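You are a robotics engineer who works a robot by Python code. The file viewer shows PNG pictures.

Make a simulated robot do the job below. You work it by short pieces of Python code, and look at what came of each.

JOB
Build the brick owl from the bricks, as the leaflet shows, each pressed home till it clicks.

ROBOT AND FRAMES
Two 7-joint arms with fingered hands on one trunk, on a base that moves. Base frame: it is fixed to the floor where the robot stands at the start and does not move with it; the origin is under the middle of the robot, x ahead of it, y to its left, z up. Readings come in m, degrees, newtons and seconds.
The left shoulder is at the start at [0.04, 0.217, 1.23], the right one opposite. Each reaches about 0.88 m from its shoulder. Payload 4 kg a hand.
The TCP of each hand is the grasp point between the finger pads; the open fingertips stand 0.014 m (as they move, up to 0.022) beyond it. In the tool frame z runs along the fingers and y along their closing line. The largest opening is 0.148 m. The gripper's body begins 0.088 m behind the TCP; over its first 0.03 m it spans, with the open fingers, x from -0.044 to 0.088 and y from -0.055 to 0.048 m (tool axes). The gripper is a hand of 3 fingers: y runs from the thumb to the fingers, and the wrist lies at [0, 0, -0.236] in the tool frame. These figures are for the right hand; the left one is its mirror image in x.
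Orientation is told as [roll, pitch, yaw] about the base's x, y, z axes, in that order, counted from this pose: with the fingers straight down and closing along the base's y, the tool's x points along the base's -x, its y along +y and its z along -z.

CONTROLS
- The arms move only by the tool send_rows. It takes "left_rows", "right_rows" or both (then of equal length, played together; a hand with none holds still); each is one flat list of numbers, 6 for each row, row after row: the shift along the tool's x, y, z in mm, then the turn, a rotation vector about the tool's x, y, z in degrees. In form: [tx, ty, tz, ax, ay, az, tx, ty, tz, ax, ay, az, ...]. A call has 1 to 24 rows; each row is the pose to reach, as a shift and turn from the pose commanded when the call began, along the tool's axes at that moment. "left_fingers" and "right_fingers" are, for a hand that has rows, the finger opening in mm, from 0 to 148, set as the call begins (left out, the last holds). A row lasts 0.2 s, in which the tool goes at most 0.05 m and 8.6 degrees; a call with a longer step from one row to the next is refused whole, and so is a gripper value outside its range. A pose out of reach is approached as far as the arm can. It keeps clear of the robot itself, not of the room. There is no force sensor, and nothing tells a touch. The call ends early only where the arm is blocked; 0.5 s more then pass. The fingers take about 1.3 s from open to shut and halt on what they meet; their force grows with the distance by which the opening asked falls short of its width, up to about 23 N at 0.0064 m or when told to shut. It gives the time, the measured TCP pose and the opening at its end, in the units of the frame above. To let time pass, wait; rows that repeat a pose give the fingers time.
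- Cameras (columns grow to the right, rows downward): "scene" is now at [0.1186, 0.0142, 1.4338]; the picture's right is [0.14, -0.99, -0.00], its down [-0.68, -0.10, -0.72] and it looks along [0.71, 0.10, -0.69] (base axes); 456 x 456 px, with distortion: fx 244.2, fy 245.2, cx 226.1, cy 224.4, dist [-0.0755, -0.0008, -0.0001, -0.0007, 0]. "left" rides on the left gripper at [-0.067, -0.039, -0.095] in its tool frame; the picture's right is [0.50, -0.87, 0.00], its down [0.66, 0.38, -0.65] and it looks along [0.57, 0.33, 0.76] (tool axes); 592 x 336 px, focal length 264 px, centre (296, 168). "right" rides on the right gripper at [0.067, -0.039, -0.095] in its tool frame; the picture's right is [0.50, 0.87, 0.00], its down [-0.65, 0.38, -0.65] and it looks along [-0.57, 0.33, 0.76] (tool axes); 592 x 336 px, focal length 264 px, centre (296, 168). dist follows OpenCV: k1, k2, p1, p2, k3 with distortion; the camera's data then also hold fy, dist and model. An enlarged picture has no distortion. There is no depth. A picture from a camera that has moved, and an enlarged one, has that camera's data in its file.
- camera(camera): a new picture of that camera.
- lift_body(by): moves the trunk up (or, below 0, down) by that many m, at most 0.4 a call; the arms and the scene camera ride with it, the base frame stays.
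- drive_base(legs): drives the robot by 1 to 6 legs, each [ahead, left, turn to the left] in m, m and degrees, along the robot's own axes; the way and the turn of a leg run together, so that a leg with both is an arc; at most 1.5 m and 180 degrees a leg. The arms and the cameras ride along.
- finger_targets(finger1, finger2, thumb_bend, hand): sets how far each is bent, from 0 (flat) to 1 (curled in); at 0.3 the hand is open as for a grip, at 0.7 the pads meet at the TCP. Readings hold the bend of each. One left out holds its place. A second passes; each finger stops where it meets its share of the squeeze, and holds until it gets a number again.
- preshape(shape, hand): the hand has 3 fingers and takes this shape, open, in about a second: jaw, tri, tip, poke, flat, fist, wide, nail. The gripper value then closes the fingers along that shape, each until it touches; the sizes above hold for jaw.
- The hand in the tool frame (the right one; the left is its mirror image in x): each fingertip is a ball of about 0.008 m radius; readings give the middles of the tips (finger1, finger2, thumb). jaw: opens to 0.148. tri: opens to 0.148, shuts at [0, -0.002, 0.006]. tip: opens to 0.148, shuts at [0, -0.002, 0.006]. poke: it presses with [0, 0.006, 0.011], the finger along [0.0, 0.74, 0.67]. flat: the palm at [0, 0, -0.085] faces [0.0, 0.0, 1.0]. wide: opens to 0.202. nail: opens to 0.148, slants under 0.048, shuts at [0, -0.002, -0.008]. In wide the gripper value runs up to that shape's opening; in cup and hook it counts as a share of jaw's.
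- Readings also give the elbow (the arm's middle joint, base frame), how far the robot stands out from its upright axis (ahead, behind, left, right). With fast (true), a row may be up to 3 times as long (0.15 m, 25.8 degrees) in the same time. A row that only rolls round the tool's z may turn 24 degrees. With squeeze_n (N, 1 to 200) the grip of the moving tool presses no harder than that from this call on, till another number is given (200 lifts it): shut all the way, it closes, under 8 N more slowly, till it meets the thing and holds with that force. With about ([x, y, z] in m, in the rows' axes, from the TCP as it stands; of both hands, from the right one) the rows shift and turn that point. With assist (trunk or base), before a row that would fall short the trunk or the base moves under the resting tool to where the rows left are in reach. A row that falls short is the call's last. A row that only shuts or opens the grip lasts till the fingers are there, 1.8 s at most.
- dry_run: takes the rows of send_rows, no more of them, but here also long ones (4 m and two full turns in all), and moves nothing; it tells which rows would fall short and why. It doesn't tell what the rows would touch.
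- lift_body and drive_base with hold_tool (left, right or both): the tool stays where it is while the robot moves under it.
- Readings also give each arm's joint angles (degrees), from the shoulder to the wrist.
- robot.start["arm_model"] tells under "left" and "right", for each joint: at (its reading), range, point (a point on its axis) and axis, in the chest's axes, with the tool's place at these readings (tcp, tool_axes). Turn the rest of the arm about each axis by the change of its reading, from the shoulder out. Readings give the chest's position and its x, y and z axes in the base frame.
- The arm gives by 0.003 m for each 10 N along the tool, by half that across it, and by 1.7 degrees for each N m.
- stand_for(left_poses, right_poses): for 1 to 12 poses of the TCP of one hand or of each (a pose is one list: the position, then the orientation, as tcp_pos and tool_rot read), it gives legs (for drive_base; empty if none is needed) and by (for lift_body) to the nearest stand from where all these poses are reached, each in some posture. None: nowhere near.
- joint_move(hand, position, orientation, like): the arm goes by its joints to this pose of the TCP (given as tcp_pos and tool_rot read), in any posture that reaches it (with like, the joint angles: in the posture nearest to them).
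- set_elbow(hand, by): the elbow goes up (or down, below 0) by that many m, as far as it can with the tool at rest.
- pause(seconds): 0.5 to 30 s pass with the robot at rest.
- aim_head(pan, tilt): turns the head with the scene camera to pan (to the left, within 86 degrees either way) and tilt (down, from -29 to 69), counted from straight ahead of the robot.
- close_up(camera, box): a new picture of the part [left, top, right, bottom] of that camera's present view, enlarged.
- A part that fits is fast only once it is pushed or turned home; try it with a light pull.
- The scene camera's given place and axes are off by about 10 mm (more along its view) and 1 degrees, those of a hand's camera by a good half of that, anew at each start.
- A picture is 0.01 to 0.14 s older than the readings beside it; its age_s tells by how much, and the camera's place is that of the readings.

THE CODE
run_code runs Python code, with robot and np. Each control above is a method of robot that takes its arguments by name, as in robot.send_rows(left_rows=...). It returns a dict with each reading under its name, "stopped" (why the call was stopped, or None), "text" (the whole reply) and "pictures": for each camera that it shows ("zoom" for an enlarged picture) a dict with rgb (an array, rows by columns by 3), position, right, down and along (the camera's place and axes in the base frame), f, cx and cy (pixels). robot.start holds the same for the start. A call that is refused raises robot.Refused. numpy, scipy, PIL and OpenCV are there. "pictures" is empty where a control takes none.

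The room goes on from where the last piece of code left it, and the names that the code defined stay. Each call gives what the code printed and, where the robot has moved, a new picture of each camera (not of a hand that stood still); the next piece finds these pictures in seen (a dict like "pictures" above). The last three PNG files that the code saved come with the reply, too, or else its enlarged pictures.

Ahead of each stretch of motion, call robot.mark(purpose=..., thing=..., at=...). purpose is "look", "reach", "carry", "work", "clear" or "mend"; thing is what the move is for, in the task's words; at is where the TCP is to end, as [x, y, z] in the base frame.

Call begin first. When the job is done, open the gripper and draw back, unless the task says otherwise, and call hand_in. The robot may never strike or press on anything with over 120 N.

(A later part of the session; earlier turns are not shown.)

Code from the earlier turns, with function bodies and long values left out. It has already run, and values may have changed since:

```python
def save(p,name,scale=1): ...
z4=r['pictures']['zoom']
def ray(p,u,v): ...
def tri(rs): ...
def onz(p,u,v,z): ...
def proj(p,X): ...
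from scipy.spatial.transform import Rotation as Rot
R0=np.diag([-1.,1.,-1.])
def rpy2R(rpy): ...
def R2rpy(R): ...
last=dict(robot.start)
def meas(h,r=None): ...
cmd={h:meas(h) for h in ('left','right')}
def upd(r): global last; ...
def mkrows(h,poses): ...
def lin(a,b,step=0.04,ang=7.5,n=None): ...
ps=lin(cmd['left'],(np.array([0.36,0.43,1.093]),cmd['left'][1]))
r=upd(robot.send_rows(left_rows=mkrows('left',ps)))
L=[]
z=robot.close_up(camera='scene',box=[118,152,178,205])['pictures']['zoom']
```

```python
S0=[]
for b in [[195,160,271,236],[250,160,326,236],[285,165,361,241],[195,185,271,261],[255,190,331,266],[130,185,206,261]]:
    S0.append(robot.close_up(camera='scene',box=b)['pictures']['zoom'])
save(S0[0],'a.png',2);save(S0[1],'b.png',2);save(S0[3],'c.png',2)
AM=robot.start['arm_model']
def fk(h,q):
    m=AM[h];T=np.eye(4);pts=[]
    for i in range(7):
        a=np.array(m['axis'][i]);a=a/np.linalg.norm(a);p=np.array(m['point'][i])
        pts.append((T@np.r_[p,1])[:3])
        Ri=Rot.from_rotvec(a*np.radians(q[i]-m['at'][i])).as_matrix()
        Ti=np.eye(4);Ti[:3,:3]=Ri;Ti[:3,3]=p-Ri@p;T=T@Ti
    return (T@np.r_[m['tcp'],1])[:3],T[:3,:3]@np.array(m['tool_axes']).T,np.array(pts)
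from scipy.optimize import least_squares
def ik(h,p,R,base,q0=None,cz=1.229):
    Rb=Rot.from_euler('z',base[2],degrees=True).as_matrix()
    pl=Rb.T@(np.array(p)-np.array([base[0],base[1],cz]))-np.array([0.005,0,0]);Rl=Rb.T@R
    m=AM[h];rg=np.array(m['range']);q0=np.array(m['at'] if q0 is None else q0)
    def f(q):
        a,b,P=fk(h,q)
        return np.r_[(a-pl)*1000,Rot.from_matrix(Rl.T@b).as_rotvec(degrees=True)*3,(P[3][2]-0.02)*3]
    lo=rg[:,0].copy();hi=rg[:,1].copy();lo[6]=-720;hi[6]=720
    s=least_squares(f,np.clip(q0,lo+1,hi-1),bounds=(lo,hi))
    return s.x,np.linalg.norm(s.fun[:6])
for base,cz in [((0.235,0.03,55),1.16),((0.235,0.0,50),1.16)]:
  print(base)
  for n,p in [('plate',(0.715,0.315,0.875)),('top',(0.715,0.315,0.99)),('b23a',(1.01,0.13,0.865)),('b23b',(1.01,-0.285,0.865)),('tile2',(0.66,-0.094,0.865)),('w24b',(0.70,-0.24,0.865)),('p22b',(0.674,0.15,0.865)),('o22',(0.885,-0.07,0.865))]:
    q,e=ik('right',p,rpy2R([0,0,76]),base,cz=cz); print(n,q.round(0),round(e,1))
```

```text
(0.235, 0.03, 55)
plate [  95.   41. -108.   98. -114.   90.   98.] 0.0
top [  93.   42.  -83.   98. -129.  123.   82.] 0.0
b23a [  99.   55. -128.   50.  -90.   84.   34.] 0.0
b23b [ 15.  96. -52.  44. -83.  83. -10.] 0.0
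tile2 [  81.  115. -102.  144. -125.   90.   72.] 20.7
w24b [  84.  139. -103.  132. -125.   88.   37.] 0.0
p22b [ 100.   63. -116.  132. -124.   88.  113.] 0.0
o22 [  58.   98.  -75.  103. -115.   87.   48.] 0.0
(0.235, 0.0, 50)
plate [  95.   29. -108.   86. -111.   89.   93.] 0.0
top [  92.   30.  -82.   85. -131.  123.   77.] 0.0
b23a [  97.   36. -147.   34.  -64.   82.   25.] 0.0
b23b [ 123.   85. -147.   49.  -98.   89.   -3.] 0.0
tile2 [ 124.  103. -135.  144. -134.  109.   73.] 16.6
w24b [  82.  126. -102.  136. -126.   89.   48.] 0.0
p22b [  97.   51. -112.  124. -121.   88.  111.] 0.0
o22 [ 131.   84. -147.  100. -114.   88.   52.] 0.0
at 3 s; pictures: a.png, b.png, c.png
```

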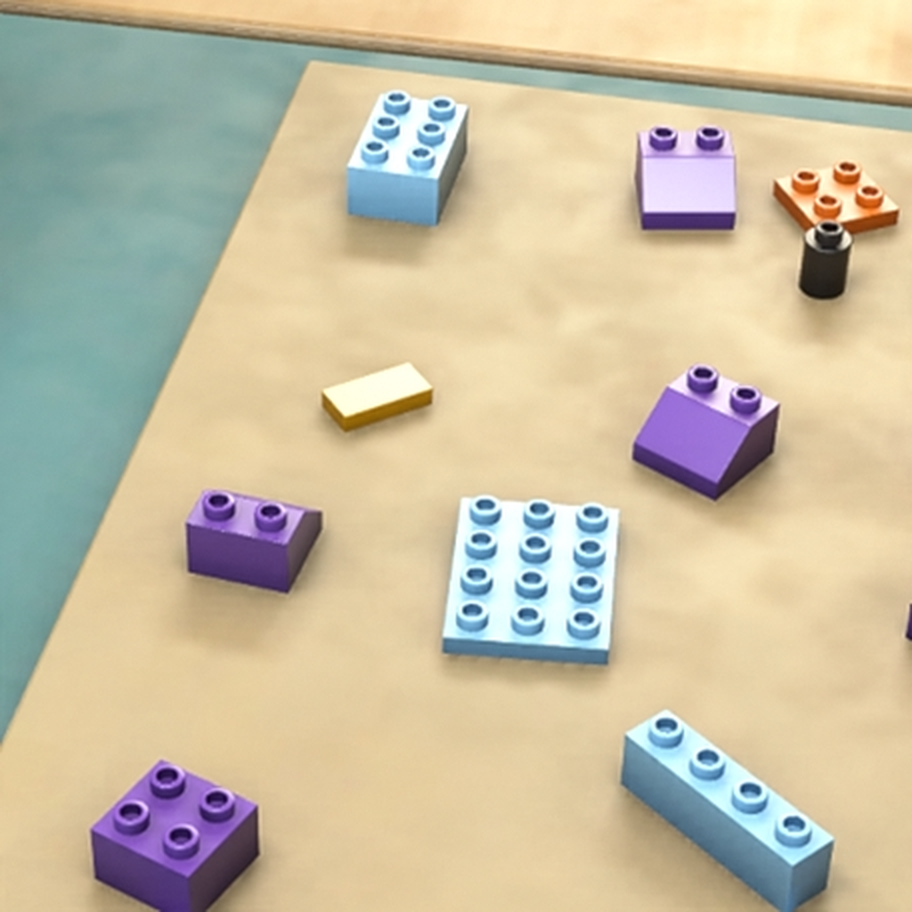

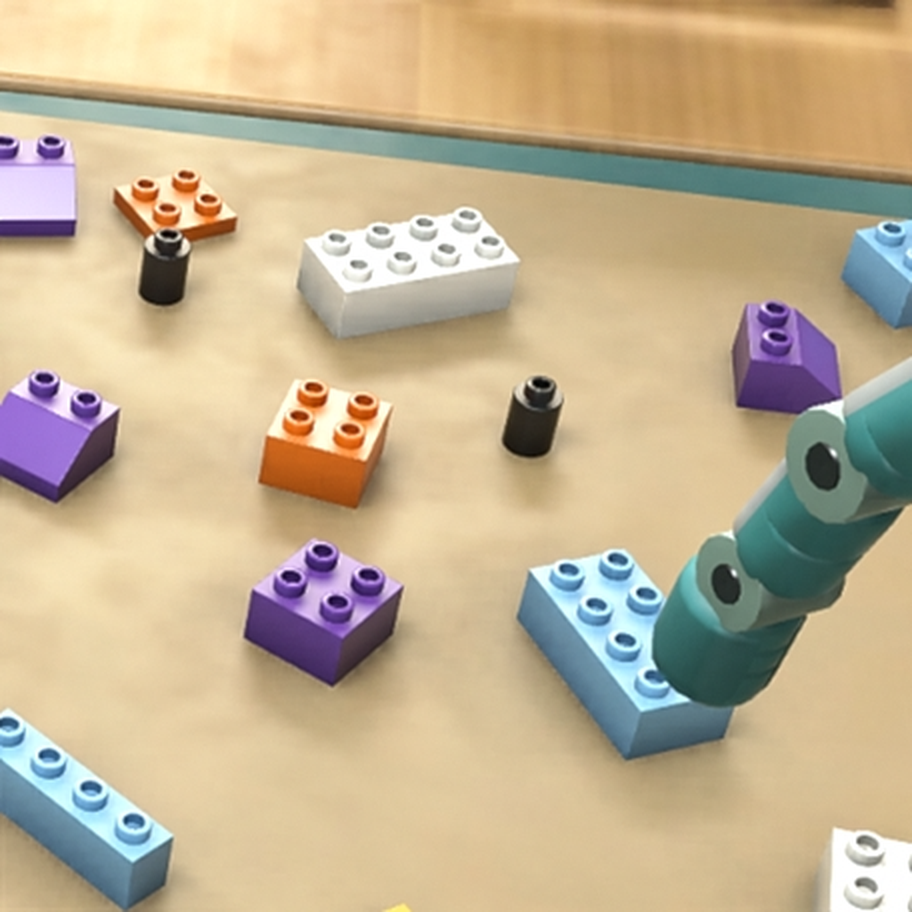

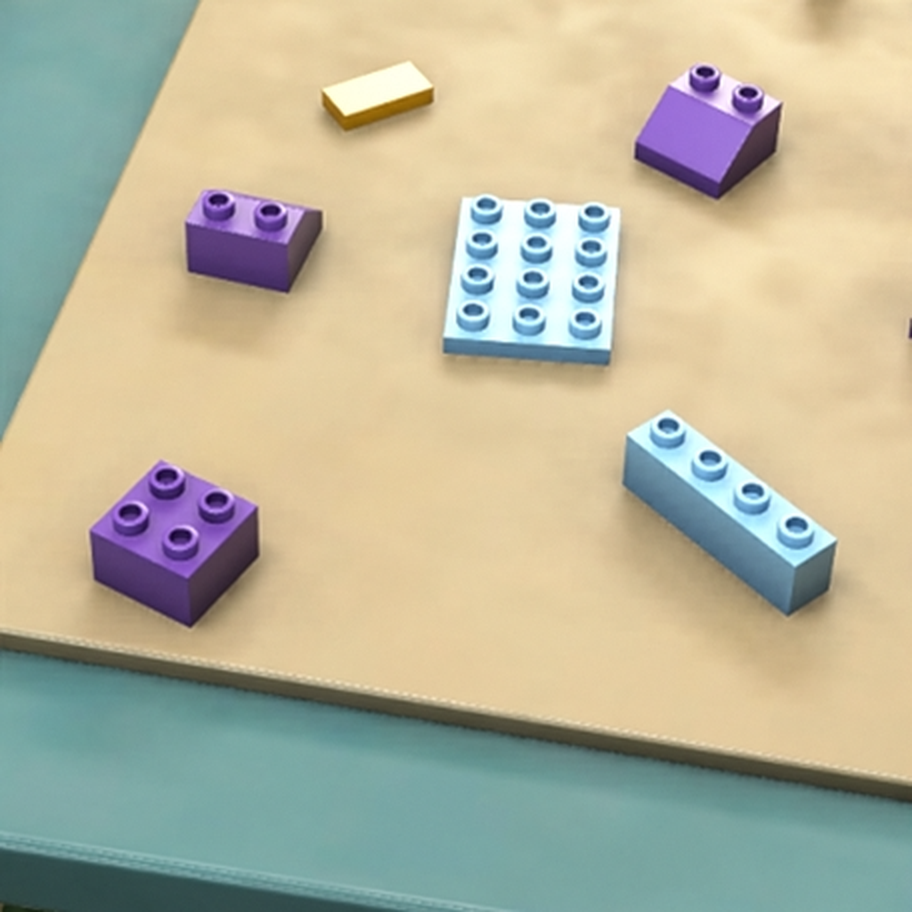

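```python
src=r'''
import numpy as np, cv2
from scipy.spatial.transform import Rotation as Rot
from scipy.ndimage import map_coordinates, gaussian_filter
from scipy.optimize import least_squares
from PIL import Image
PI=0.016; HB=0.0192; HP=0.0064
GEO=dict(gap=0.0002,rs=0.0048,ri=0.003,hs=0.0036,lip=0.0036,rr=0.0078)
def Rz(a): return Rot.from_euler('z',a,degrees=True).as_matrix()
def mkT(p,R):
    T=np.eye(4);T[:3,:3]=R;T[:3,3]=p;return T
def Txy(x,y,z,a): return mkT([x,y,z],Rz(a))
def yawof(T): return np.degrees(np.arctan2(T[1,0],T[0,0]))
def app(T,X): return np.asarray(X)@T[:3,:3].T+T[:3,3]
class Model:
    def __init__(s,kind,nx,ny,h,**kw):
        g=dict(GEO);g.update(kw);s.g=g
        s.kind,s.nx,s.ny,s.h=kind,nx,ny,h
        a=nx*PI/2-g['gap'];b=ny*PI/2-g['gap'];s.a,s.b=a,b
        P=[];Tn=[];Lb=[]
        def seg(p,q,l,d=0.001):
            p=np.array(p,float);q=np.array(q,float);L=np.linalg.norm(q-p);n=max(2,int(L/d))
            for t in np.linspace(0,1,n+2)[1:-1]:
                P.append(p+(q-p)*t);Tn.append((q-p)/L);Lb.append(l)
        def circ(c,r,l,n=20):
            for t in np.arange(n)*2*np.pi/n:
                P.append(np.array(c)+r*np.array([np.cos(t),np.sin(t),0]));Tn.append([-np.sin(t),np.cos(t),0]);Lb.append(l)
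        s.studs=[((i-(nx-1)/2)*PI,(j-(ny-1)/2)*PI) for i in range(nx) for j in range(ny)]
        s.planes=[((1,0,0),a),((-1,0,0),a),((0,1,0),b),((0,-1,0),b),((0,0,1),h),((0,0,-1),0)]
        s.cyl=[]
        if kind=='tile': s.studs=[]
        if kind=='round':
            circ((0,0,h),g['rr'],0,40);circ((0,0,0),g['rr'],1,40);s.planes=None;s.cyl.append((0,0,g['rr'],0,h))
        elif kind=='slope':
            s.studs=[t for t in s.studs if t[0]<0];l=g['lip']
            n=np.array([h-l,0,a]);n/=np.linalg.norm(n);s.planes.append((tuple(n),n[2]*h))
            pr=[(-a,0),(a,0),(a,l),(0,h),(-a,h)]
            for k in range(5):
                (x0,z0),(x1,z1)=pr[k],pr[(k+1)%5]
                for y in(-b,b): seg((x0,y,z0),(x1,y,z1),1 if k==0 else(2 if k in(1,4) else 0))
                seg((x0,-b,z0),(x0,b,z0),1 if z0==0 else 0)
        else:
            c=[(-a,-b),(a,-b),(a,b),(-a,b)]
            for k in range(4):
                seg((*c[k],h),(*c[(k+1)%4],h),0);seg((*c[k],0),(*c[(k+1)%4],0),1);seg((*c[k],0),(*c[k],h),2)
        for x,y in s.studs:
            circ((x,y,h+g['hs']),g['rs'],3);circ((x,y,h+g['hs']),g['ri'],4,14);circ((x,y,h),g['rs'],5)
            s.cyl.append((x,y,g['rs'],h,h+g['hs']))
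        s.P=np.array(P);s.T=np.array(Tn,float);s.L=np.array(Lb)
    def hides(s,C,X,e=1.2e-4):
        D=C-X;hid=np.zeros(len(X),bool)
        if s.planes:
            t0=np.zeros(len(X));t1=np.ones(len(X))
            for n,d in s.planes:
                n=np.array(n,float);num=(d-e)-X@n;den=D@n;den=np.where(abs(den)<1e-12,1e-12,den);t=num/den
                t1=np.where(den>0,np.minimum(t1,t),t1);t0=np.where(den<0,np.maximum(t0,t),t0)
            hid|=t0<t1
        if s.cyl:
            c=np.array(s.cyl);ox=X[:,0,None]-c[:,0];oy=X[:,1,None]-c[:,1]
            A=(D[:,0]**2+D[:,1]**2)[:,None]+1e-15;B=ox*D[:,0,None]+oy*D[:,1,None];Cc=ox**2+oy**2-(c[:,2]-e)**2
            di=B*B-A*Cc;sq=np.sqrt(np.maximum(di,0));ta=(-B-sq)/A;tb=(-B+sq)/A
            za=(c[:,3]-X[:,2,None])/D[:,2,None];zb=(c[:,4]-e-X[:,2,None])/D[:,2,None]
            t0=np.maximum(np.maximum(ta,np.minimum(za,zb)),0);t1=np.minimum(np.minimum(tb,np.maximum(za,zb)),1)
            hid|=((di>0)&(t0<t1)).any(1)
        return hid
    def curves(s,C):
        P,T,L=[s.P],[s.T],[s.L]
        for x,y,r,z0,z1 in s.cyl:
            d=C[:2]-[x,y];D=np.linalg.norm(d)
            if D<2*r: continue
            a0=np.arctan2(d[1],d[0]);da=np.arccos(r/D);n=max(2,int((z1-z0)/0.0012))
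            for sg in(-1,1):
                zz=np.linspace(z0,z1,n+2)[1:-1]
                P.append(np.c_[np.full(n,x+r*np.cos(a0+sg*da)),np.full(n,y+r*np.sin(a0+sg*da)),zz]);T.append(np.tile([0,0,1.],(n,1)));L.append(np.full(n,6 if z1-z0<0.01 else 2))
        P,T,L=np.vstack(P),np.vstack(T),np.concatenate(L)
        v=~s.hides(C,P);return P[v],T[v],L[v]
def proj(p,X):
    X=np.asarray(X,float)-np.array(p['position'])
    z=X@np.array(p['along']);x=X@np.array(p['right'])/z;y=X@np.array(p['down'])/z
    if 'dist' in p:
        k1,k2,p1,p2,k3=p['dist'];r2=x*x+y*y;s=1+k1*r2+k2*r2*r2
        x,y=x*s+2*p1*x*y+p2*(r2+2*x*x),y*s+p1*(r2+2*y*y)+2*p2*x*y
    return np.stack([x*p['f']+p['cx'],y*p.get('fy',p['f'])+p['cy']],-1)
def grads(p,sg):
    k='_g%.2f'%sg
    if k not in p:
        I=np.sqrt(np.asarray(p['rgb'],np.float32)/255+0.01)
        I=cv2.GaussianBlur(I,(0,0),sg)
        p[k]=(cv2.Sobel(I,cv2.CV_32F,1,0,ksize=3)/8,cv2.Sobel(I,cv2.CV_32F,0,1,ksize=3)/8)
    return p[k]
PXO=0.5
def dgrad(p,sg,uv,n):
    gx,gy=grads(p,sg);sh=uv.shape[:-1]
    u=(uv[...,0]-PXO).reshape(-1);v=(uv[...,1]-PXO).reshape(-1);n=np.broadcast_to(n,uv.shape).reshape(-1,2)
    H,W=gx.shape[:2];ok=(u>1)&(u<W-2)&(v>1)&(v<H-2);u=np.clip(u,0,W-1.001);v=np.clip(v,0,H-1.001)
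    i=v.astype(int);j=u.astype(int);a=(v-i)[:,None];b=(u-j)[:,None]
    f=lambda g:(g[i,j]*(1-b)+g[i,j+1]*b)*(1-a)+(g[i+1,j]*(1-b)+g[i+1,j+1]*b)*a
    g=f(gx)*n[:,:1]+f(gy)*n[:,1:]
    return (np.linalg.norm(g,axis=1)*ok).reshape(sh)
def visible(m,T,p,occ=(),labels=None):
    Cw=np.array(p['position']);C=app(np.linalg.inv(T),Cw);P,Tn,L=m.curves(C)
    W=app(T,P);v=(W-Cw)@np.array(p['along'])>0.02
    for mo,To in occ:
        if mo is m and To is T: continue
        Ti=np.linalg.inv(To);v&=~mo.hides(app(Ti,Cw),app(Ti,W),e=-2e-4)
    for a,b,r in p.get('caps',()):
        for t in np.linspace(0,1,9):
            c=a+(b-a)*t;D=W-Cw;s=np.clip(((c-Cw)@D.T)/(D*D).sum(1),0,1)
            v&=np.linalg.norm(Cw+D*s[:,None]-c,axis=1)>r
    uv=proj(p,W);H,Wd=p['rgb'].shape[:2]
    v&=(uv[:,0]>4)&(uv[:,0]<Wd-4)&(uv[:,1]>4)&(uv[:,1]<H-4)
    if 'mask' in p:
        v&=p['mask'][np.clip(uv[:,1].astype(int),0,H-1),np.clip(uv[:,0].astype(int),0,Wd-1)]
    if labels is not None: v&=np.isin(L,labels)
    return P[v],Tn[v],L[v]
def nrm(p,T,P,Tn):
    uv=proj(p,app(T,P));t=proj(p,app(T,P+Tn*1e-4))-uv;t/=np.linalg.norm(t,axis=1,keepdims=True)+1e-12
    return uv,np.c_[-t[:,1],t[:,0]]
def scale(p,T): return p['f']/max(0.03,(T[:3,3]-np.array(p['position']))@np.array(p['along']))*1e-3
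def search(m,T,p,rng=0.008,da=(0,),step=0.0007,occ=(),labels=None,sgmm=0.45):
    sc=scale(p,T);sg=round(max(0.8,sgmm*sc),1);best=(-1,T)
    g=np.arange(-rng,rng+1e-9,step);D=np.array([(x,y,0) for x in g for y in g])
    for a in da:
        Ta=T.copy();Ta[:3,:3]=Rz(a)@T[:3,:3]
        P,Tn,L=visible(m,Ta,p,occ,labels)
        if len(P)<10: continue
        k=max(1,len(P)//220);P=P[::k];Tn=Tn[::k]
        uv,n=nrm(p,Ta,P,Tn);W=app(Ta,P)
        U=proj(p,W[None]+D[:,None]);s=np.sqrt(dgrad(p,sg,U,n[None])).mean(1);i=s.argmax()
        if s[i]>best[0]: Tb=Ta.copy();Tb[:3,3]+=D[i];best=(s[i],Tb)
    return best[1]
def dT(T,x,c=None):
    c=T[:3,3] if c is None else c
    R=Rot.from_rotvec(np.radians(x[3:6])).as_matrix();M=mkT(c-R@c+np.asarray(x[:3])*1e-3,R);return M@T
def match(m,T,p,rg,occ=(),labels=None):
    P,Tn,L=visible(m,T,p,occ,labels)
    if len(P)<3: return None
    sc=scale(p,T);uv,n=nrm(p,T,P,Tn);R=max(1.6,rg*sc);sg=round(max(0.7,min(0.3*rg*sc,2.0)),1)
    s=np.linspace(-R,R,25);G=dgrad(p,sg,uv[:,None]+s[None,:,None]*n[:,None],n[:,None])
    pk=np.zeros_like(G,bool);pk[:,1:-1]=(G[:,1:-1]>=G[:,:-2])&(G[:,1:-1]>G[:,2:])
    Sx=np.where(pk,G*np.exp(-(s/R)**2),0);i=Sx.argmax(1);ii=np.arange(len(i));ok=Sx[ii,i]>0.003
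    i=np.clip(i,1,23);a,b,c=G[ii,i-1],G[ii,i],G[ii,i+1];d=s[i]+(s[1]-s[0])*np.clip(0.5*(a-c)/(a-2*b+c-1e-12),-1,1)
    w=np.sqrt(np.minimum(b/(np.median(b[ok])+1e-9),1.0)) if ok.any() else b
    return P[ok],(uv+d[:,None]*n)[ok],n[ok],w[ok]/sc,L[ok],len(P)
def fit(items,T,pics,free=(0,1,5),occ=(),labels=None,rgs=(1.2,0.8,0.5,0.4,0.4),prior=None):
    if isinstance(items,Model): items=[(items,np.eye(4))]
    free=list(free);T0=T.copy();xt=np.zeros(6)
    for rg in rgs:
        M=[];placed=[(m,T@To) for m,To in items]
        for p in pics:
            for (m,To),(m_,Tw) in zip(items,placed):
                r=match(m,Tw,p,rg,list(occ)+placed,labels)
                if r is not None and len(r[0]): M.append((p,app(To,r[0]),*r[1:]))
        if not M: return T,dict(n=0)
        def res(y,pr=True):
            x=np.zeros(6);x[free]=y;T2=dT(T,x)
            o=[((proj(p,app(T2,P))-q)*n).sum(1)*w for p,P,q,n,w,L,N in M]
            return np.concatenate(o)
        y=np.zeros(len(free));r0=res(y);J=np.stack([(res(np.eye(len(free))[k]*0.01)-r0)/0.01 for k in range(len(free))],1)
        Pm=np.zeros(len(free)) if prior is None else (0.25/np.array(prior,float)[free])**2
        for it in range(8):
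            r=r0+J@y;wt=1/(1+(r/(0.3*rg))**2)
            H=J.T@(J*wt[:,None])+np.diag(Pm+1e-6);y=-np.linalg.solve(H,J.T@(wt*r0)+Pm*xt[free])
        x=np.zeros(6);x[free]=y;xt+=x;T=dT(T,x);r=r0+J@y
    return T,dict(n=len(r),N=sum(k[-1] for k in M),med=round(float(np.median(abs(r))),3),inl=round(float((abs(r)<0.15).sum()/sum(k[-1] for k in M)),2),sd=(0.3*np.sqrt(np.diag(np.linalg.inv(H)))).round(2))
def overlay(p,objs,name=None,k=2,occ=None,cols=None,crop=None):
    im=cv2.resize(np.asarray(p['rgb']).astype(np.uint8),None,fx=k,fy=k,interpolation=cv2.INTER_CUBIC)
    for i,(m,T) in enumerate(objs):
        P,Tn,L=visible(m,T,p,objs if occ is None else occ)
        for u,v in proj(p,app(T,P))*k-0.5:
            cv2.circle(im,(int(round(u*16)),int(round(v*16))),14,(255,0,0) if cols is None else cols[i],-1,cv2.LINE_AA,4)
    if crop is not None: im=im[crop[1]:crop[3],crop[0]:crop[2]]
    if name: Image.fromarray(im).save(name)
    return im
'''
open('vis.py','w').write(src); exec(src)
def mkmodels():
    global MD
    MD=dict(base=Model('brick',8,6,HP),b22=Model('brick',2,2,HB),b42=Model('brick',4,2,HB),b41=Model('brick',4,1,HB),b23=Model('brick',2,3,HB),p22=Model('brick',2,2,HP),p43=Model('brick',4,3,HP),tile=Model('tile',2,1,HP),slope=Model('slope',2,2,HB),round=Model('round',1,1,HB))
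mkmodels()
kinds={'b23a':'b23','slopeA':'slope','oplate':'p22','blk1':'round','w24a':'b42','b23b':'b23','slopeB':'slope','tile1':'tile','slopeC':'slope','o22':'b22','blk2':'round','slopeD':'slope','b34':'p43','p22a':'b22','b24':'b42','p22b':'b22','b14':'b41','tile2':'tile','w24b':'b42'}
# plate first: 6 dof fit
p=S0[5]
c=onz(z4,445/2,362/2,0.852)
T=Txy(c[0],c[1],0.852-HP,-104)
T=search(MD['base'],T,p,da=range(-8,9,2))
T,info=fit(MD['base'],T,[p],free=range(6),rgs=(2,1.5,1,1,0.8,0.8)); print(T[:3,3],Rot.from_matrix(T[:3,:3]).as_euler('xyz',degrees=True),info)
Tb_s=T
overlay(p,[(MD['base'],T)],'a.png',k=3,crop=(0,200,1368,1000))
```

```text
[0.7146 0.3156 0.848 ] [  -0.3992    0.3319 -104.3824] {'n': 2367, 'N': 3126, 'med': 0.27, 'inl': 0.24, 'sd': array([0.29, 0.15, 0.28, 0.04, 0.04, 0.03])}
at 3 s; pictures: a.png
```

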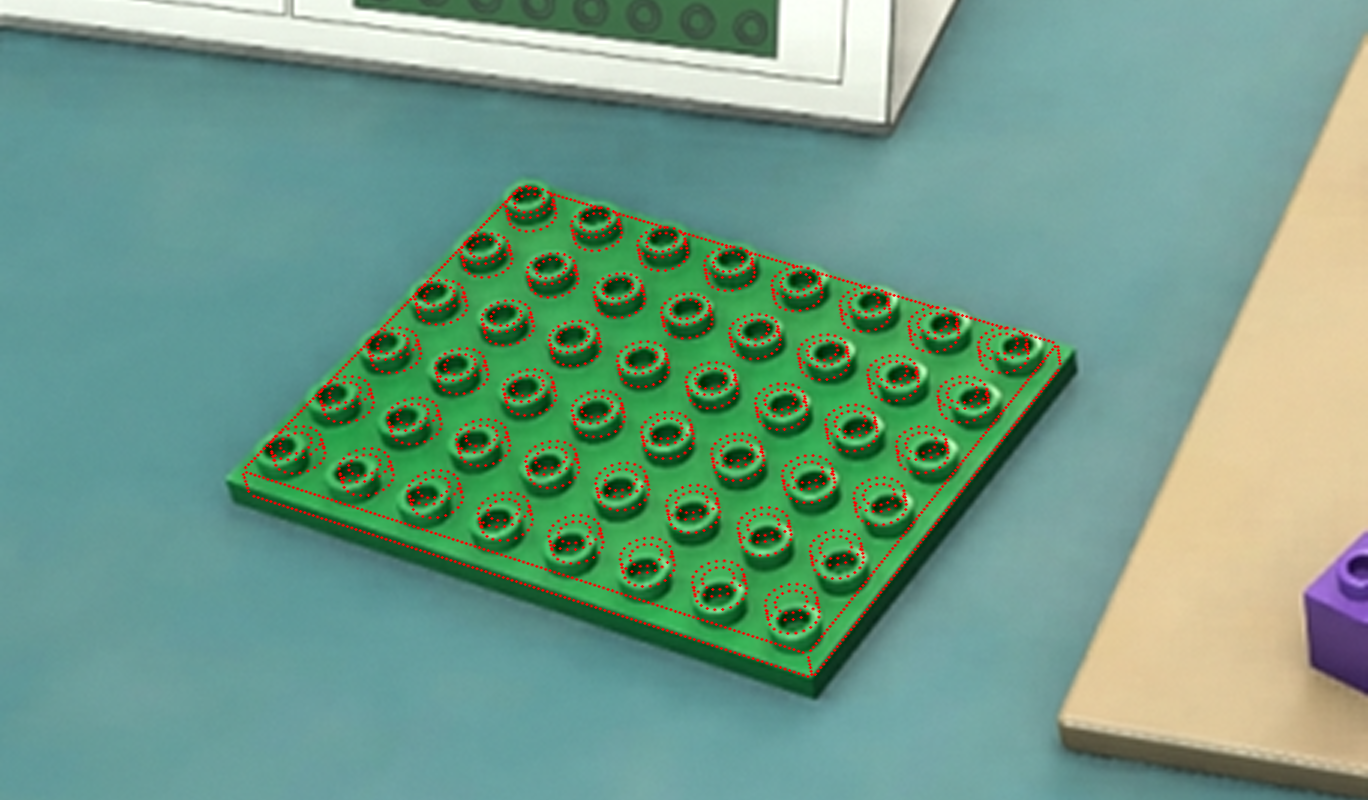

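```python
PIC0=robot.close_up(camera='right',box=[350,200,450,290])['pictures']['zoom']; POSE0=meas('right')
robot.mark(purpose='reach',thing='orange 2x2 brick',at=[0.66,0.14,1.12])
r=upd(robot.drive_base(legs=[[0.22,0.05,0],[0,0,30]])); print(r['text'])
```

```text
clock: 6.3
left_tcp_pos: [0.3183, 0.5973, 1.0963]
left_tool_rot: [-0.1, 0.1, 29.9]
left_gripper_width: 0.1478
left_shape: jaw
left_bend: [0.3, 0.3, 0.3]
left_fingertips: [[-0.0709, 0.041, 0.006], [0.0713, 0.0407, 0.0063], [-0.0001, -0.082, 0.0057]]
left_joint angles: [104.3, 80.2, -85.4, 117.4, -128.1, 133.2, -100.3]
left_elbow: [0.0457, 0.6087, 1.2573]
right_tcp_pos: [0.6637, 0.1409, 1.1186]
right_tool_rot: [0.1, 0.1, 29.9]
right_gripper_width: 0.148
right_shape: jaw
right_bend: [0.3, 0.3, 0.3]
right_fingertips: [[0.0706, 0.0403, 0.0059], [-0.0701, 0.0413, 0.0057], [0.0, -0.0817, 0.0064]]
right_joint angles: [98.4, 34.8, -76.5, 112.8, -123.9, 131.0, 122.8]
right_elbow: [0.7246, -0.1212, 1.2833]
trunk travel left (down, up): [-0.4, 0.106]
robot x, y, heading: [0.2184, 0.0494, 29.9]
stands out: [0.512, 0.276, 0.64, 0.469]
chest position: [0.2243, 0.0536, 1.2293]
chest axes: [[0.8668, 0.4986, -0.0039], [-0.4986, 0.8668, -0.0007], [0.0031, 0.0025, 1.0]]
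head pan, tilt: [8.3, 43.6]
at 6 s; pictures: scene, right, left, 023_zoom.png
```

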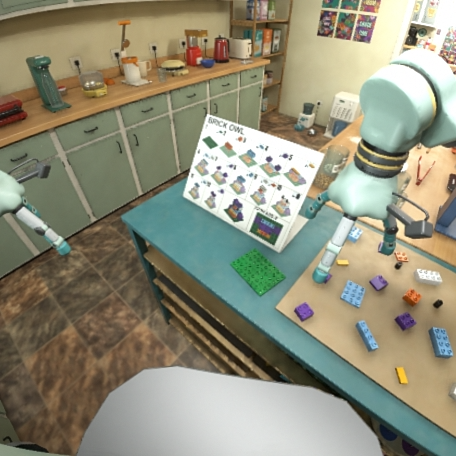

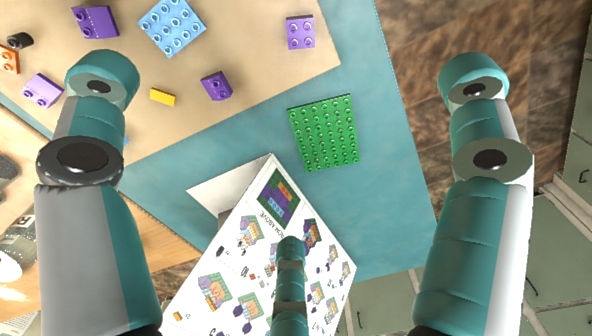

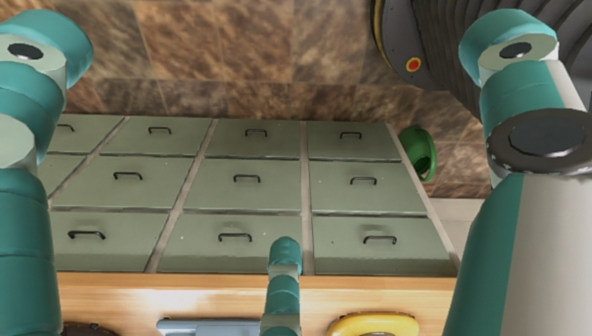

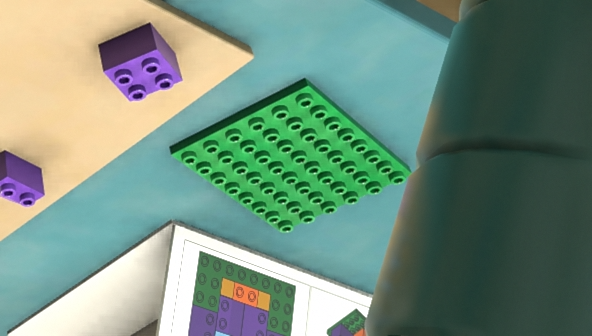

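```python
def zoom(cam,box):
    p=robot.close_up(camera=cam,box=[float(b) for b in box])['pictures']['zoom']; p['cam']=cam
    p['tool']=mkT(*meas('right')); return p
PIC1=zoom('right',[250,88,400,176]); save(PIC1,'a.png',2)
PIC1b=zoom('right',[130,0,330,112])
SP1=zoom('scene',[220,235,296,311]); 
SL1=zoom('scene',[170,105,330,265]); 
robot.mark(purpose='look',thing='loose bricks',at=[0.66,0.14,1.12])
r=upd(robot.aim_head(pan=-32,tilt=50)); print(r['pictures']['scene']['position'])
save(SP1,'b.png',2)
save(r['pictures']['scene'],'c.png',2)
```

```text
Traceback (most recent call last):
  File "code11", line 10, in <module>
    r=upd(robot.aim_head(pan=-32,tilt=50)); print(r['pictures']['scene']['position'])
                                                  ~~~~~~~~~~~~~^^^^^^^^^
KeyError: 'scene'
at 8 s; pictures: scene, a.png
```

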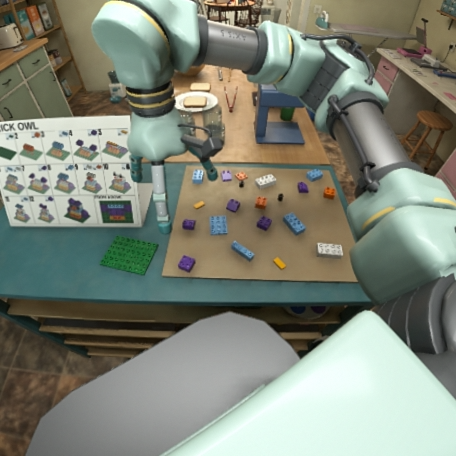

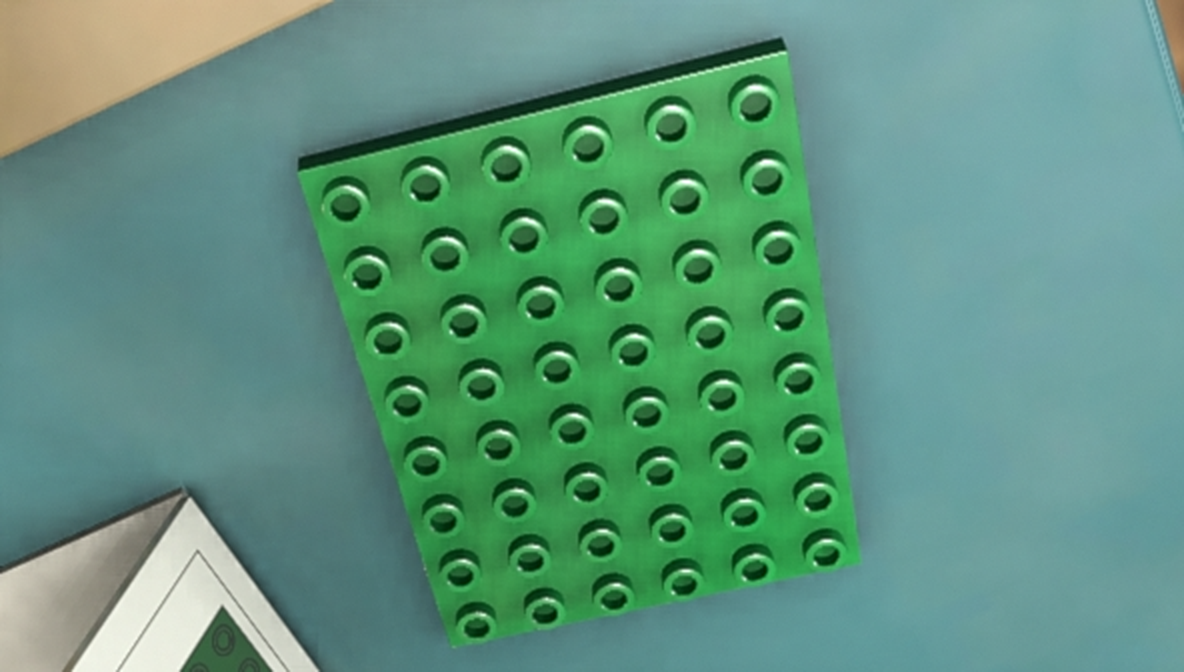

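```python
def pnp(p,P,uv,T0):
    P=np.array(P,float);uv=np.array(uv,float)
    s=least_squares(lambda x:(proj(p,app(dT(T0,x),P))-uv).ravel(),np.zeros(6)); return dT(T0,s.x),np.abs(s.fun).max()
def show(T,s=''): print(s,(T[:3,3]*1000).round(2),Rot.from_matrix(T[:3,:3]).as_euler('xyz',degrees=True).round(2))
zt=HP+0.004
C4=[(0.056,0.04,zt),(0.056,-0.04,zt),(-0.056,0.04,zt),(-0.056,-0.04,zt)]
PIC0['tool']=mkT(*POSE0);PIC0['cam']='right'
res={}
for n,p,uv in [('PIC1',PIC1,np.array([(346,202),(752,103),(476,626),(825,552)])/2),('PIC0',PIC0,[(189,160),(305,100),(286,229),(399,179)]),('S0',S0[5],(np.array([(1019,347),(793,618),(528,197),(285,449)])+[0,200])/3)]:
    T,e=pnp(p,C4,uv,Tb_s); show(T,n+' pnp %.2f'%e)
    T,info=fit(MD['base'],T,[p],free=range(6),rgs=(1.2,1,0.8,0.6,0.6)); show(T,n); print(info); res[n]=T
overlay(PIC1,[(MD['base'],res['PIC1'])],'a.png',k=4,crop=(560,40,1760,1340))
sc=robot.camera(camera='scene')['pictures']['scene']; SC2=sc
S2=[zoom('scene',b) for b in [[170,160,246,236],[230,160,306,236],[275,160,351,236],[170,205,246,281],[230,205,306,281],[275,205,351,281],[92,215,168,291]]]
save(zoom('scene',[160,140,360,300]),'b.png',2.5)
```

```text
PIC1 pnp 0.33 [704.25 306.66 853.59] [   0.67    1.21 -105.  ]
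PIC1 [703.89 305.99 855.08] [   0.74    2.53 -105.02]
{'n': 2545, 'N': 3016, 'med': 0.186, 'inl': 0.35, 'sd': array([0.03, 0.09, 0.14, 0.05, 0.06, 0.02])}
PIC0 pnp 0.32 [702.32 292.09 858.81] [   1.33    0.18 -105.07]
PIC0 [707.34 299.19 854.82] [   0.72    0.14 -105.  ]
{'n': 2931, 'N': 3087, 'med': 0.216, 'inl': 0.35, 'sd': array([0.15, 0.21, 0.15, 0.03, 0.03, 0.02])}
S0 pnp 0.56 [691.57 303.84 868.86] [   0.28    0.25 -105.07]
S0 [688.34 302.55 872.3 ] [   0.39    0.41 -105.04]
{'n': 3061, 'N': 3141, 'med': 0.155, 'inl': 0.47, 'sd': array([0.19, 0.1 , 0.19, 0.03, 0.03, 0.02])}
at 8 s; pictures: a.png, b.png
```

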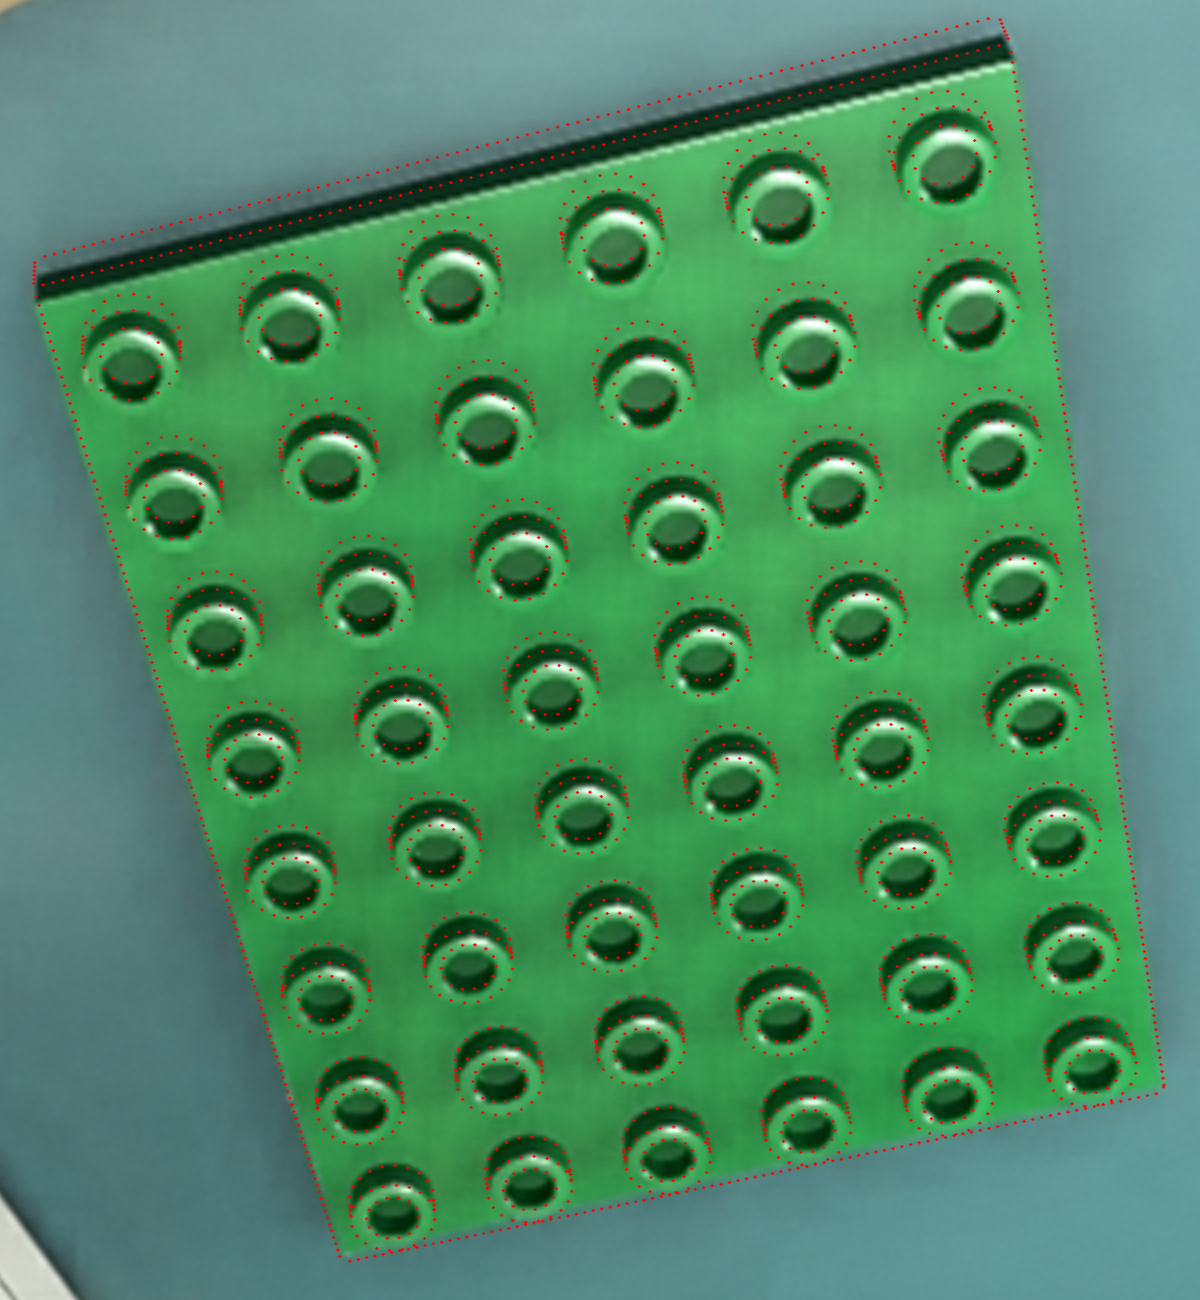

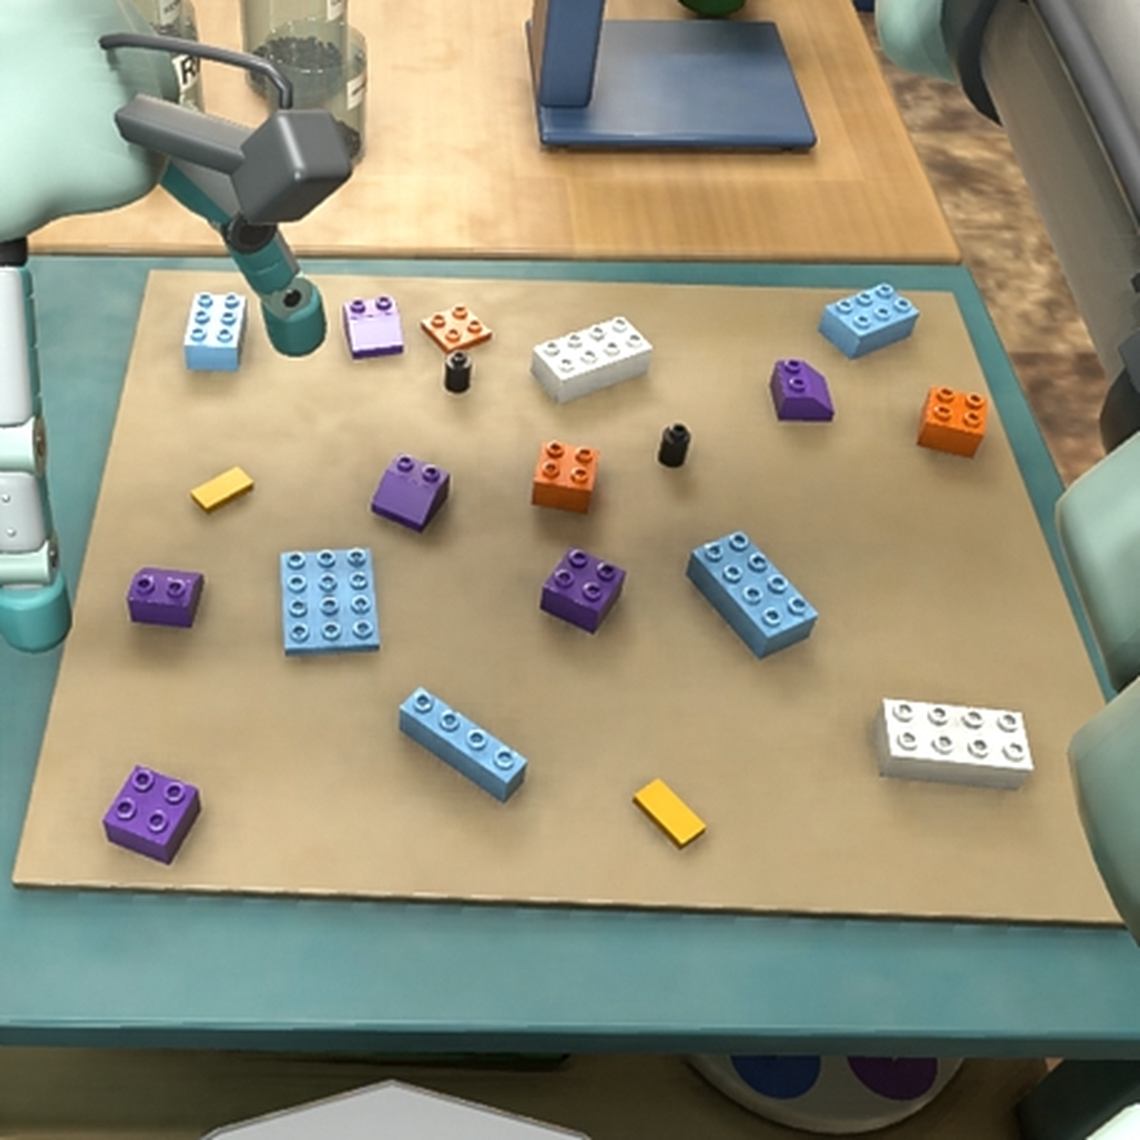

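```python
a,b=MD['base'].a,MD['base'].b
uv=(np.array([(37,301),(1015,61),(1162,1089),(343,1254),(37,277),(1005,36)])+[560,40])/4
T,e=pnp(PIC1,[(a,b,HP),(a,-b,HP),(-a,-b,HP),(-a,b,HP),(a,b,0),(a,-b,0)],uv,res['PIC1']); show(T,'pnp %.2f'%e)
T,info=fit(MD['base'],T,[PIC1],free=range(6),labels=[0,1,2],rgs=(0.8,0.6,0.5,0.5)); show(T);print(info)
res['PIC1']=T
overlay(PIC1,[(MD['base'],T)],'a.png',k=8,crop=(2200,80,3400,1100))
for n,p in [('PIC0',PIC0),('S0',S0[5])]:
    T,info=fit(MD['base'],res[n],[p],free=range(6),labels=[0,1,2],rgs=(1.5,1,0.8,0.6,0.6)); show(T,n); print(info); res[n]=T
overlay(S0[5],[(MD['base'],res['S0'])],'b.png',k=5,crop=(700,800,1900,1550))
```

```text
pnp 0.95 [704.11 306.92 854.76] [   0.34    0.67 -105.08]
 [703.97 306.37 855.34] [   0.75    0.6  -105.11]
{'n': 550, 'N': 552, 'med': 0.123, 'inl': 0.59, 'sd': array([0.04, 0.11, 0.16, 0.06, 0.12, 0.04])}
PIC0 [709.18 301.73 852.46] [   1.08    0.2  -104.99]
{'n': 596, 'N': 632, 'med': 0.177, 'inl': 0.38, 'sd': array([0.26, 0.39, 0.29, 0.05, 0.07, 0.04])}
S0 [691.15 303.94 869.14] [   0.5     0.63 -104.92]
{'n': 645, 'N': 670, 'med': 0.144, 'inl': 0.51, 'sd': array([0.41, 0.21, 0.42, 0.06, 0.07, 0.05])}
at 8 s; pictures: a.png, b.png
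```

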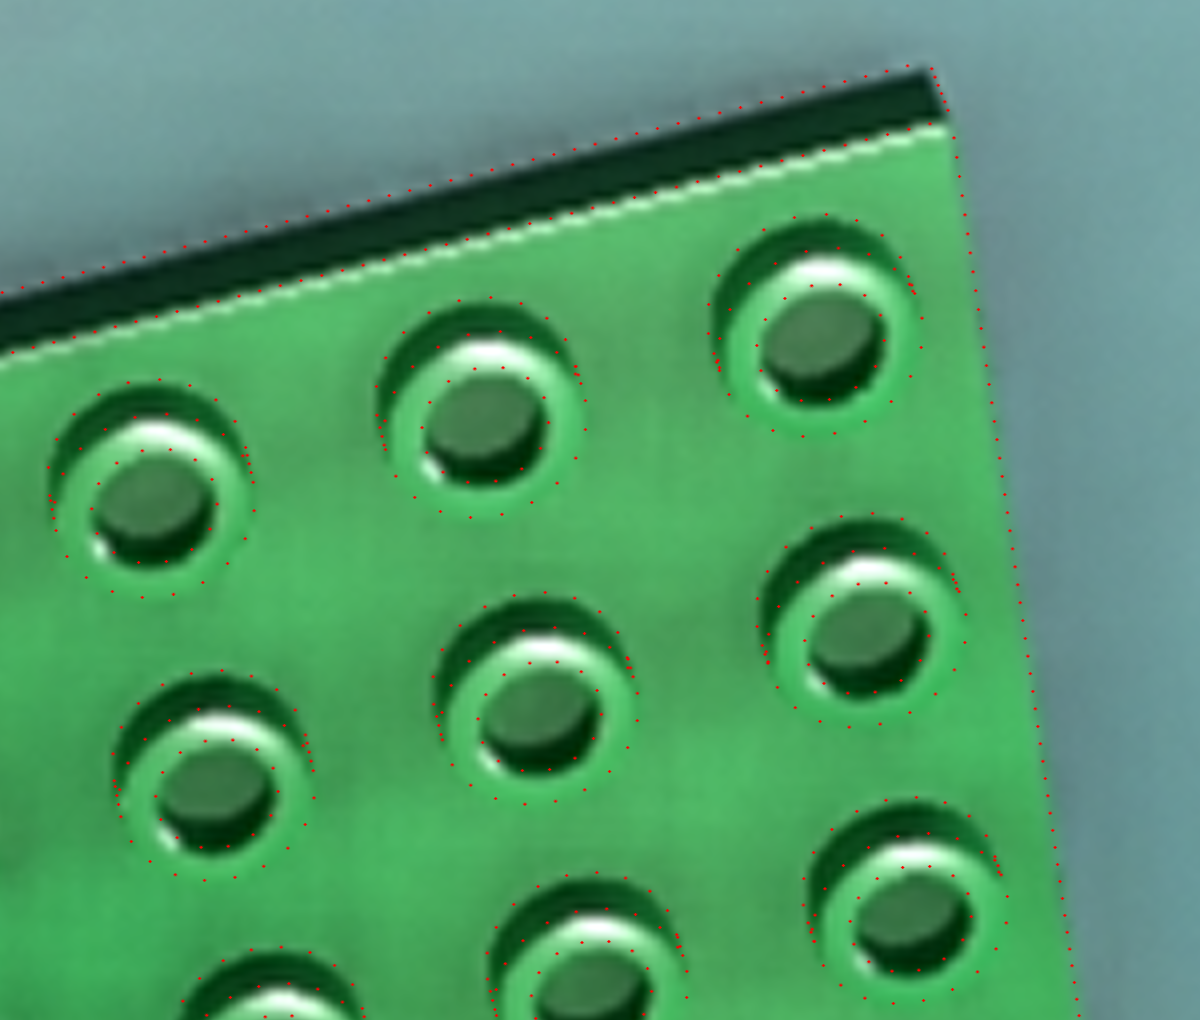

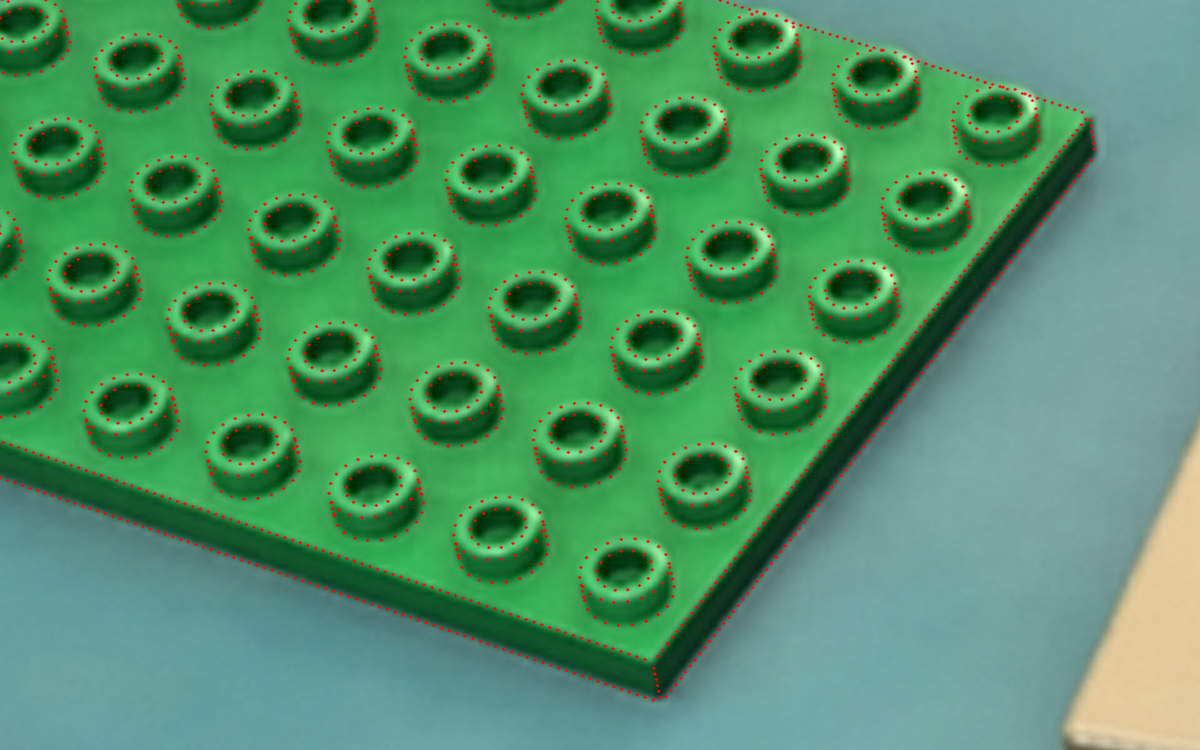

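```python
GEO.update(rs=0.0047,ri=0.0029,hs=0.0037); mkmodels(); MD['base']=Model('brick',8,6,0.0058)
SZ=zoom('scene',[160,140,360,300])
# plate in the present head pose
p=S2[6]; T=res['S0'].copy(); T[:3,3]=[0.700,0.309,0.864]; save(p,'c.png',2)
clk={'b23a':(217,318),'slopeA':(374,318),'oplate':(456,326),'blk1':(458,360),'w24a':(592,346),'b23b':(870,309),'slopeB':(803,380),'tile1':(222,487),'slopeC':(412,480),'o22':(567,463),'blk2':(676,432),'slopeD':(166,580),'b34':(330,597),'p22a':(584,575),'b24':(753,581),'p22b':(153,799),'b14':(463,730),'tile2':(669,811),'w24b':(957,733),'o22b':(955,407)}
kinds['o22b']='b22'
def bestpic(pics,X):
    sc=[np.abs(proj(p,X)-228).max() for p in pics]; return pics[int(np.argmin(sc))]
def fitall(zm):
    out={}
    for k,uv in clk.items():
        m=MD[kinds[k]]; c=onz(SZ,uv[0]/2.5,uv[1]/2.5,zm+m.h+(0.001 if m.studs else 0))
        T=Txy(c[0],c[1],zm,0); p=bestpic(S2[:6],c)
        sym={'b22':90,'p22':90,'round':1,'slope':360}.get(kinds[k],180)
        T=search(m,T,p,rng=0.005,step=0.001,da=np.arange(0,sym,4))
        T,info=fit(m,T,[p],rgs=(1.5,1.2,1,0.8),free=(0,1) if sym==1 else(0,1,5)); out[k]=T; show(T,k+' %s'%info['med'])
    return out
BS=fitall(0.868)
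overlay(SZ,[(MD[kinds[k]],T) for k,T in BS.items()],'a.png',k=3,crop=(0,280,1368,1100))
```

```text
b23a 0.306 [1000.26  131.64  868.  ] [ 0.    0.   84.29]
slopeA 0.214 [1001.53   33.72  868.  ] [   0.      0.   -170.77]
oplate 0.247 [1005.64  -19.22  868.  ] [ 0.    0.   29.35]
blk1 0.181 [958.09 -16.45 868.  ] [0. 0. 0.]
w24a 0.29 [966.61 -98.55 868.  ] [  0.     0.   114.67]
b23b 0.274 [ 997.83 -279.56  868.  ] [ 0.    0.   26.33]
slopeB 0.203 [ 935.   -223.27  868.  ] [  0.     0.   -93.43]
tile1 0.149 [868.59 124.23 868.  ] [  0.     0.   126.62]
slopeC 0.257 [857.49  17.92 868.  ] [  0.     0.   147.78]
o22 0.25 [866.49 -70.47 868.  ] [ 0.    0.   73.82]
blk2 0.133 [ 889.76 -136.79  868.  ] [0. 0. 0.]
slopeD 0.231 [789.79 150.16 868.  ] [ 0.    0.   -9.89]
b34 0.289 [784.52  64.73 868.  ] [0.   0.   1.25]
p22a 0.238 [782.88 -69.07 868.  ] [ 0.   0.  55.3]
b24 0.249 [ 777.02 -156.96  868.  ] [ 0.    0.   25.49]
p22b 0.23 [653.95 148.03 868.  ] [ 0.    0.   65.04]
b14 0.162 [687.65   1.99 868.  ] [ 0.    0.   47.44]
tile2 0.121 [650.24 -92.67 868.  ] [ 0.    0.   34.03]
w24b 0.254 [ 680.36 -233.1   868.  ] [ 0.    0.   80.71]
o22b 0.277 [ 904.81 -303.97  868.  ] [ 0.   0.  68.5]
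at 8 s; pictures: c.png, a.png
```

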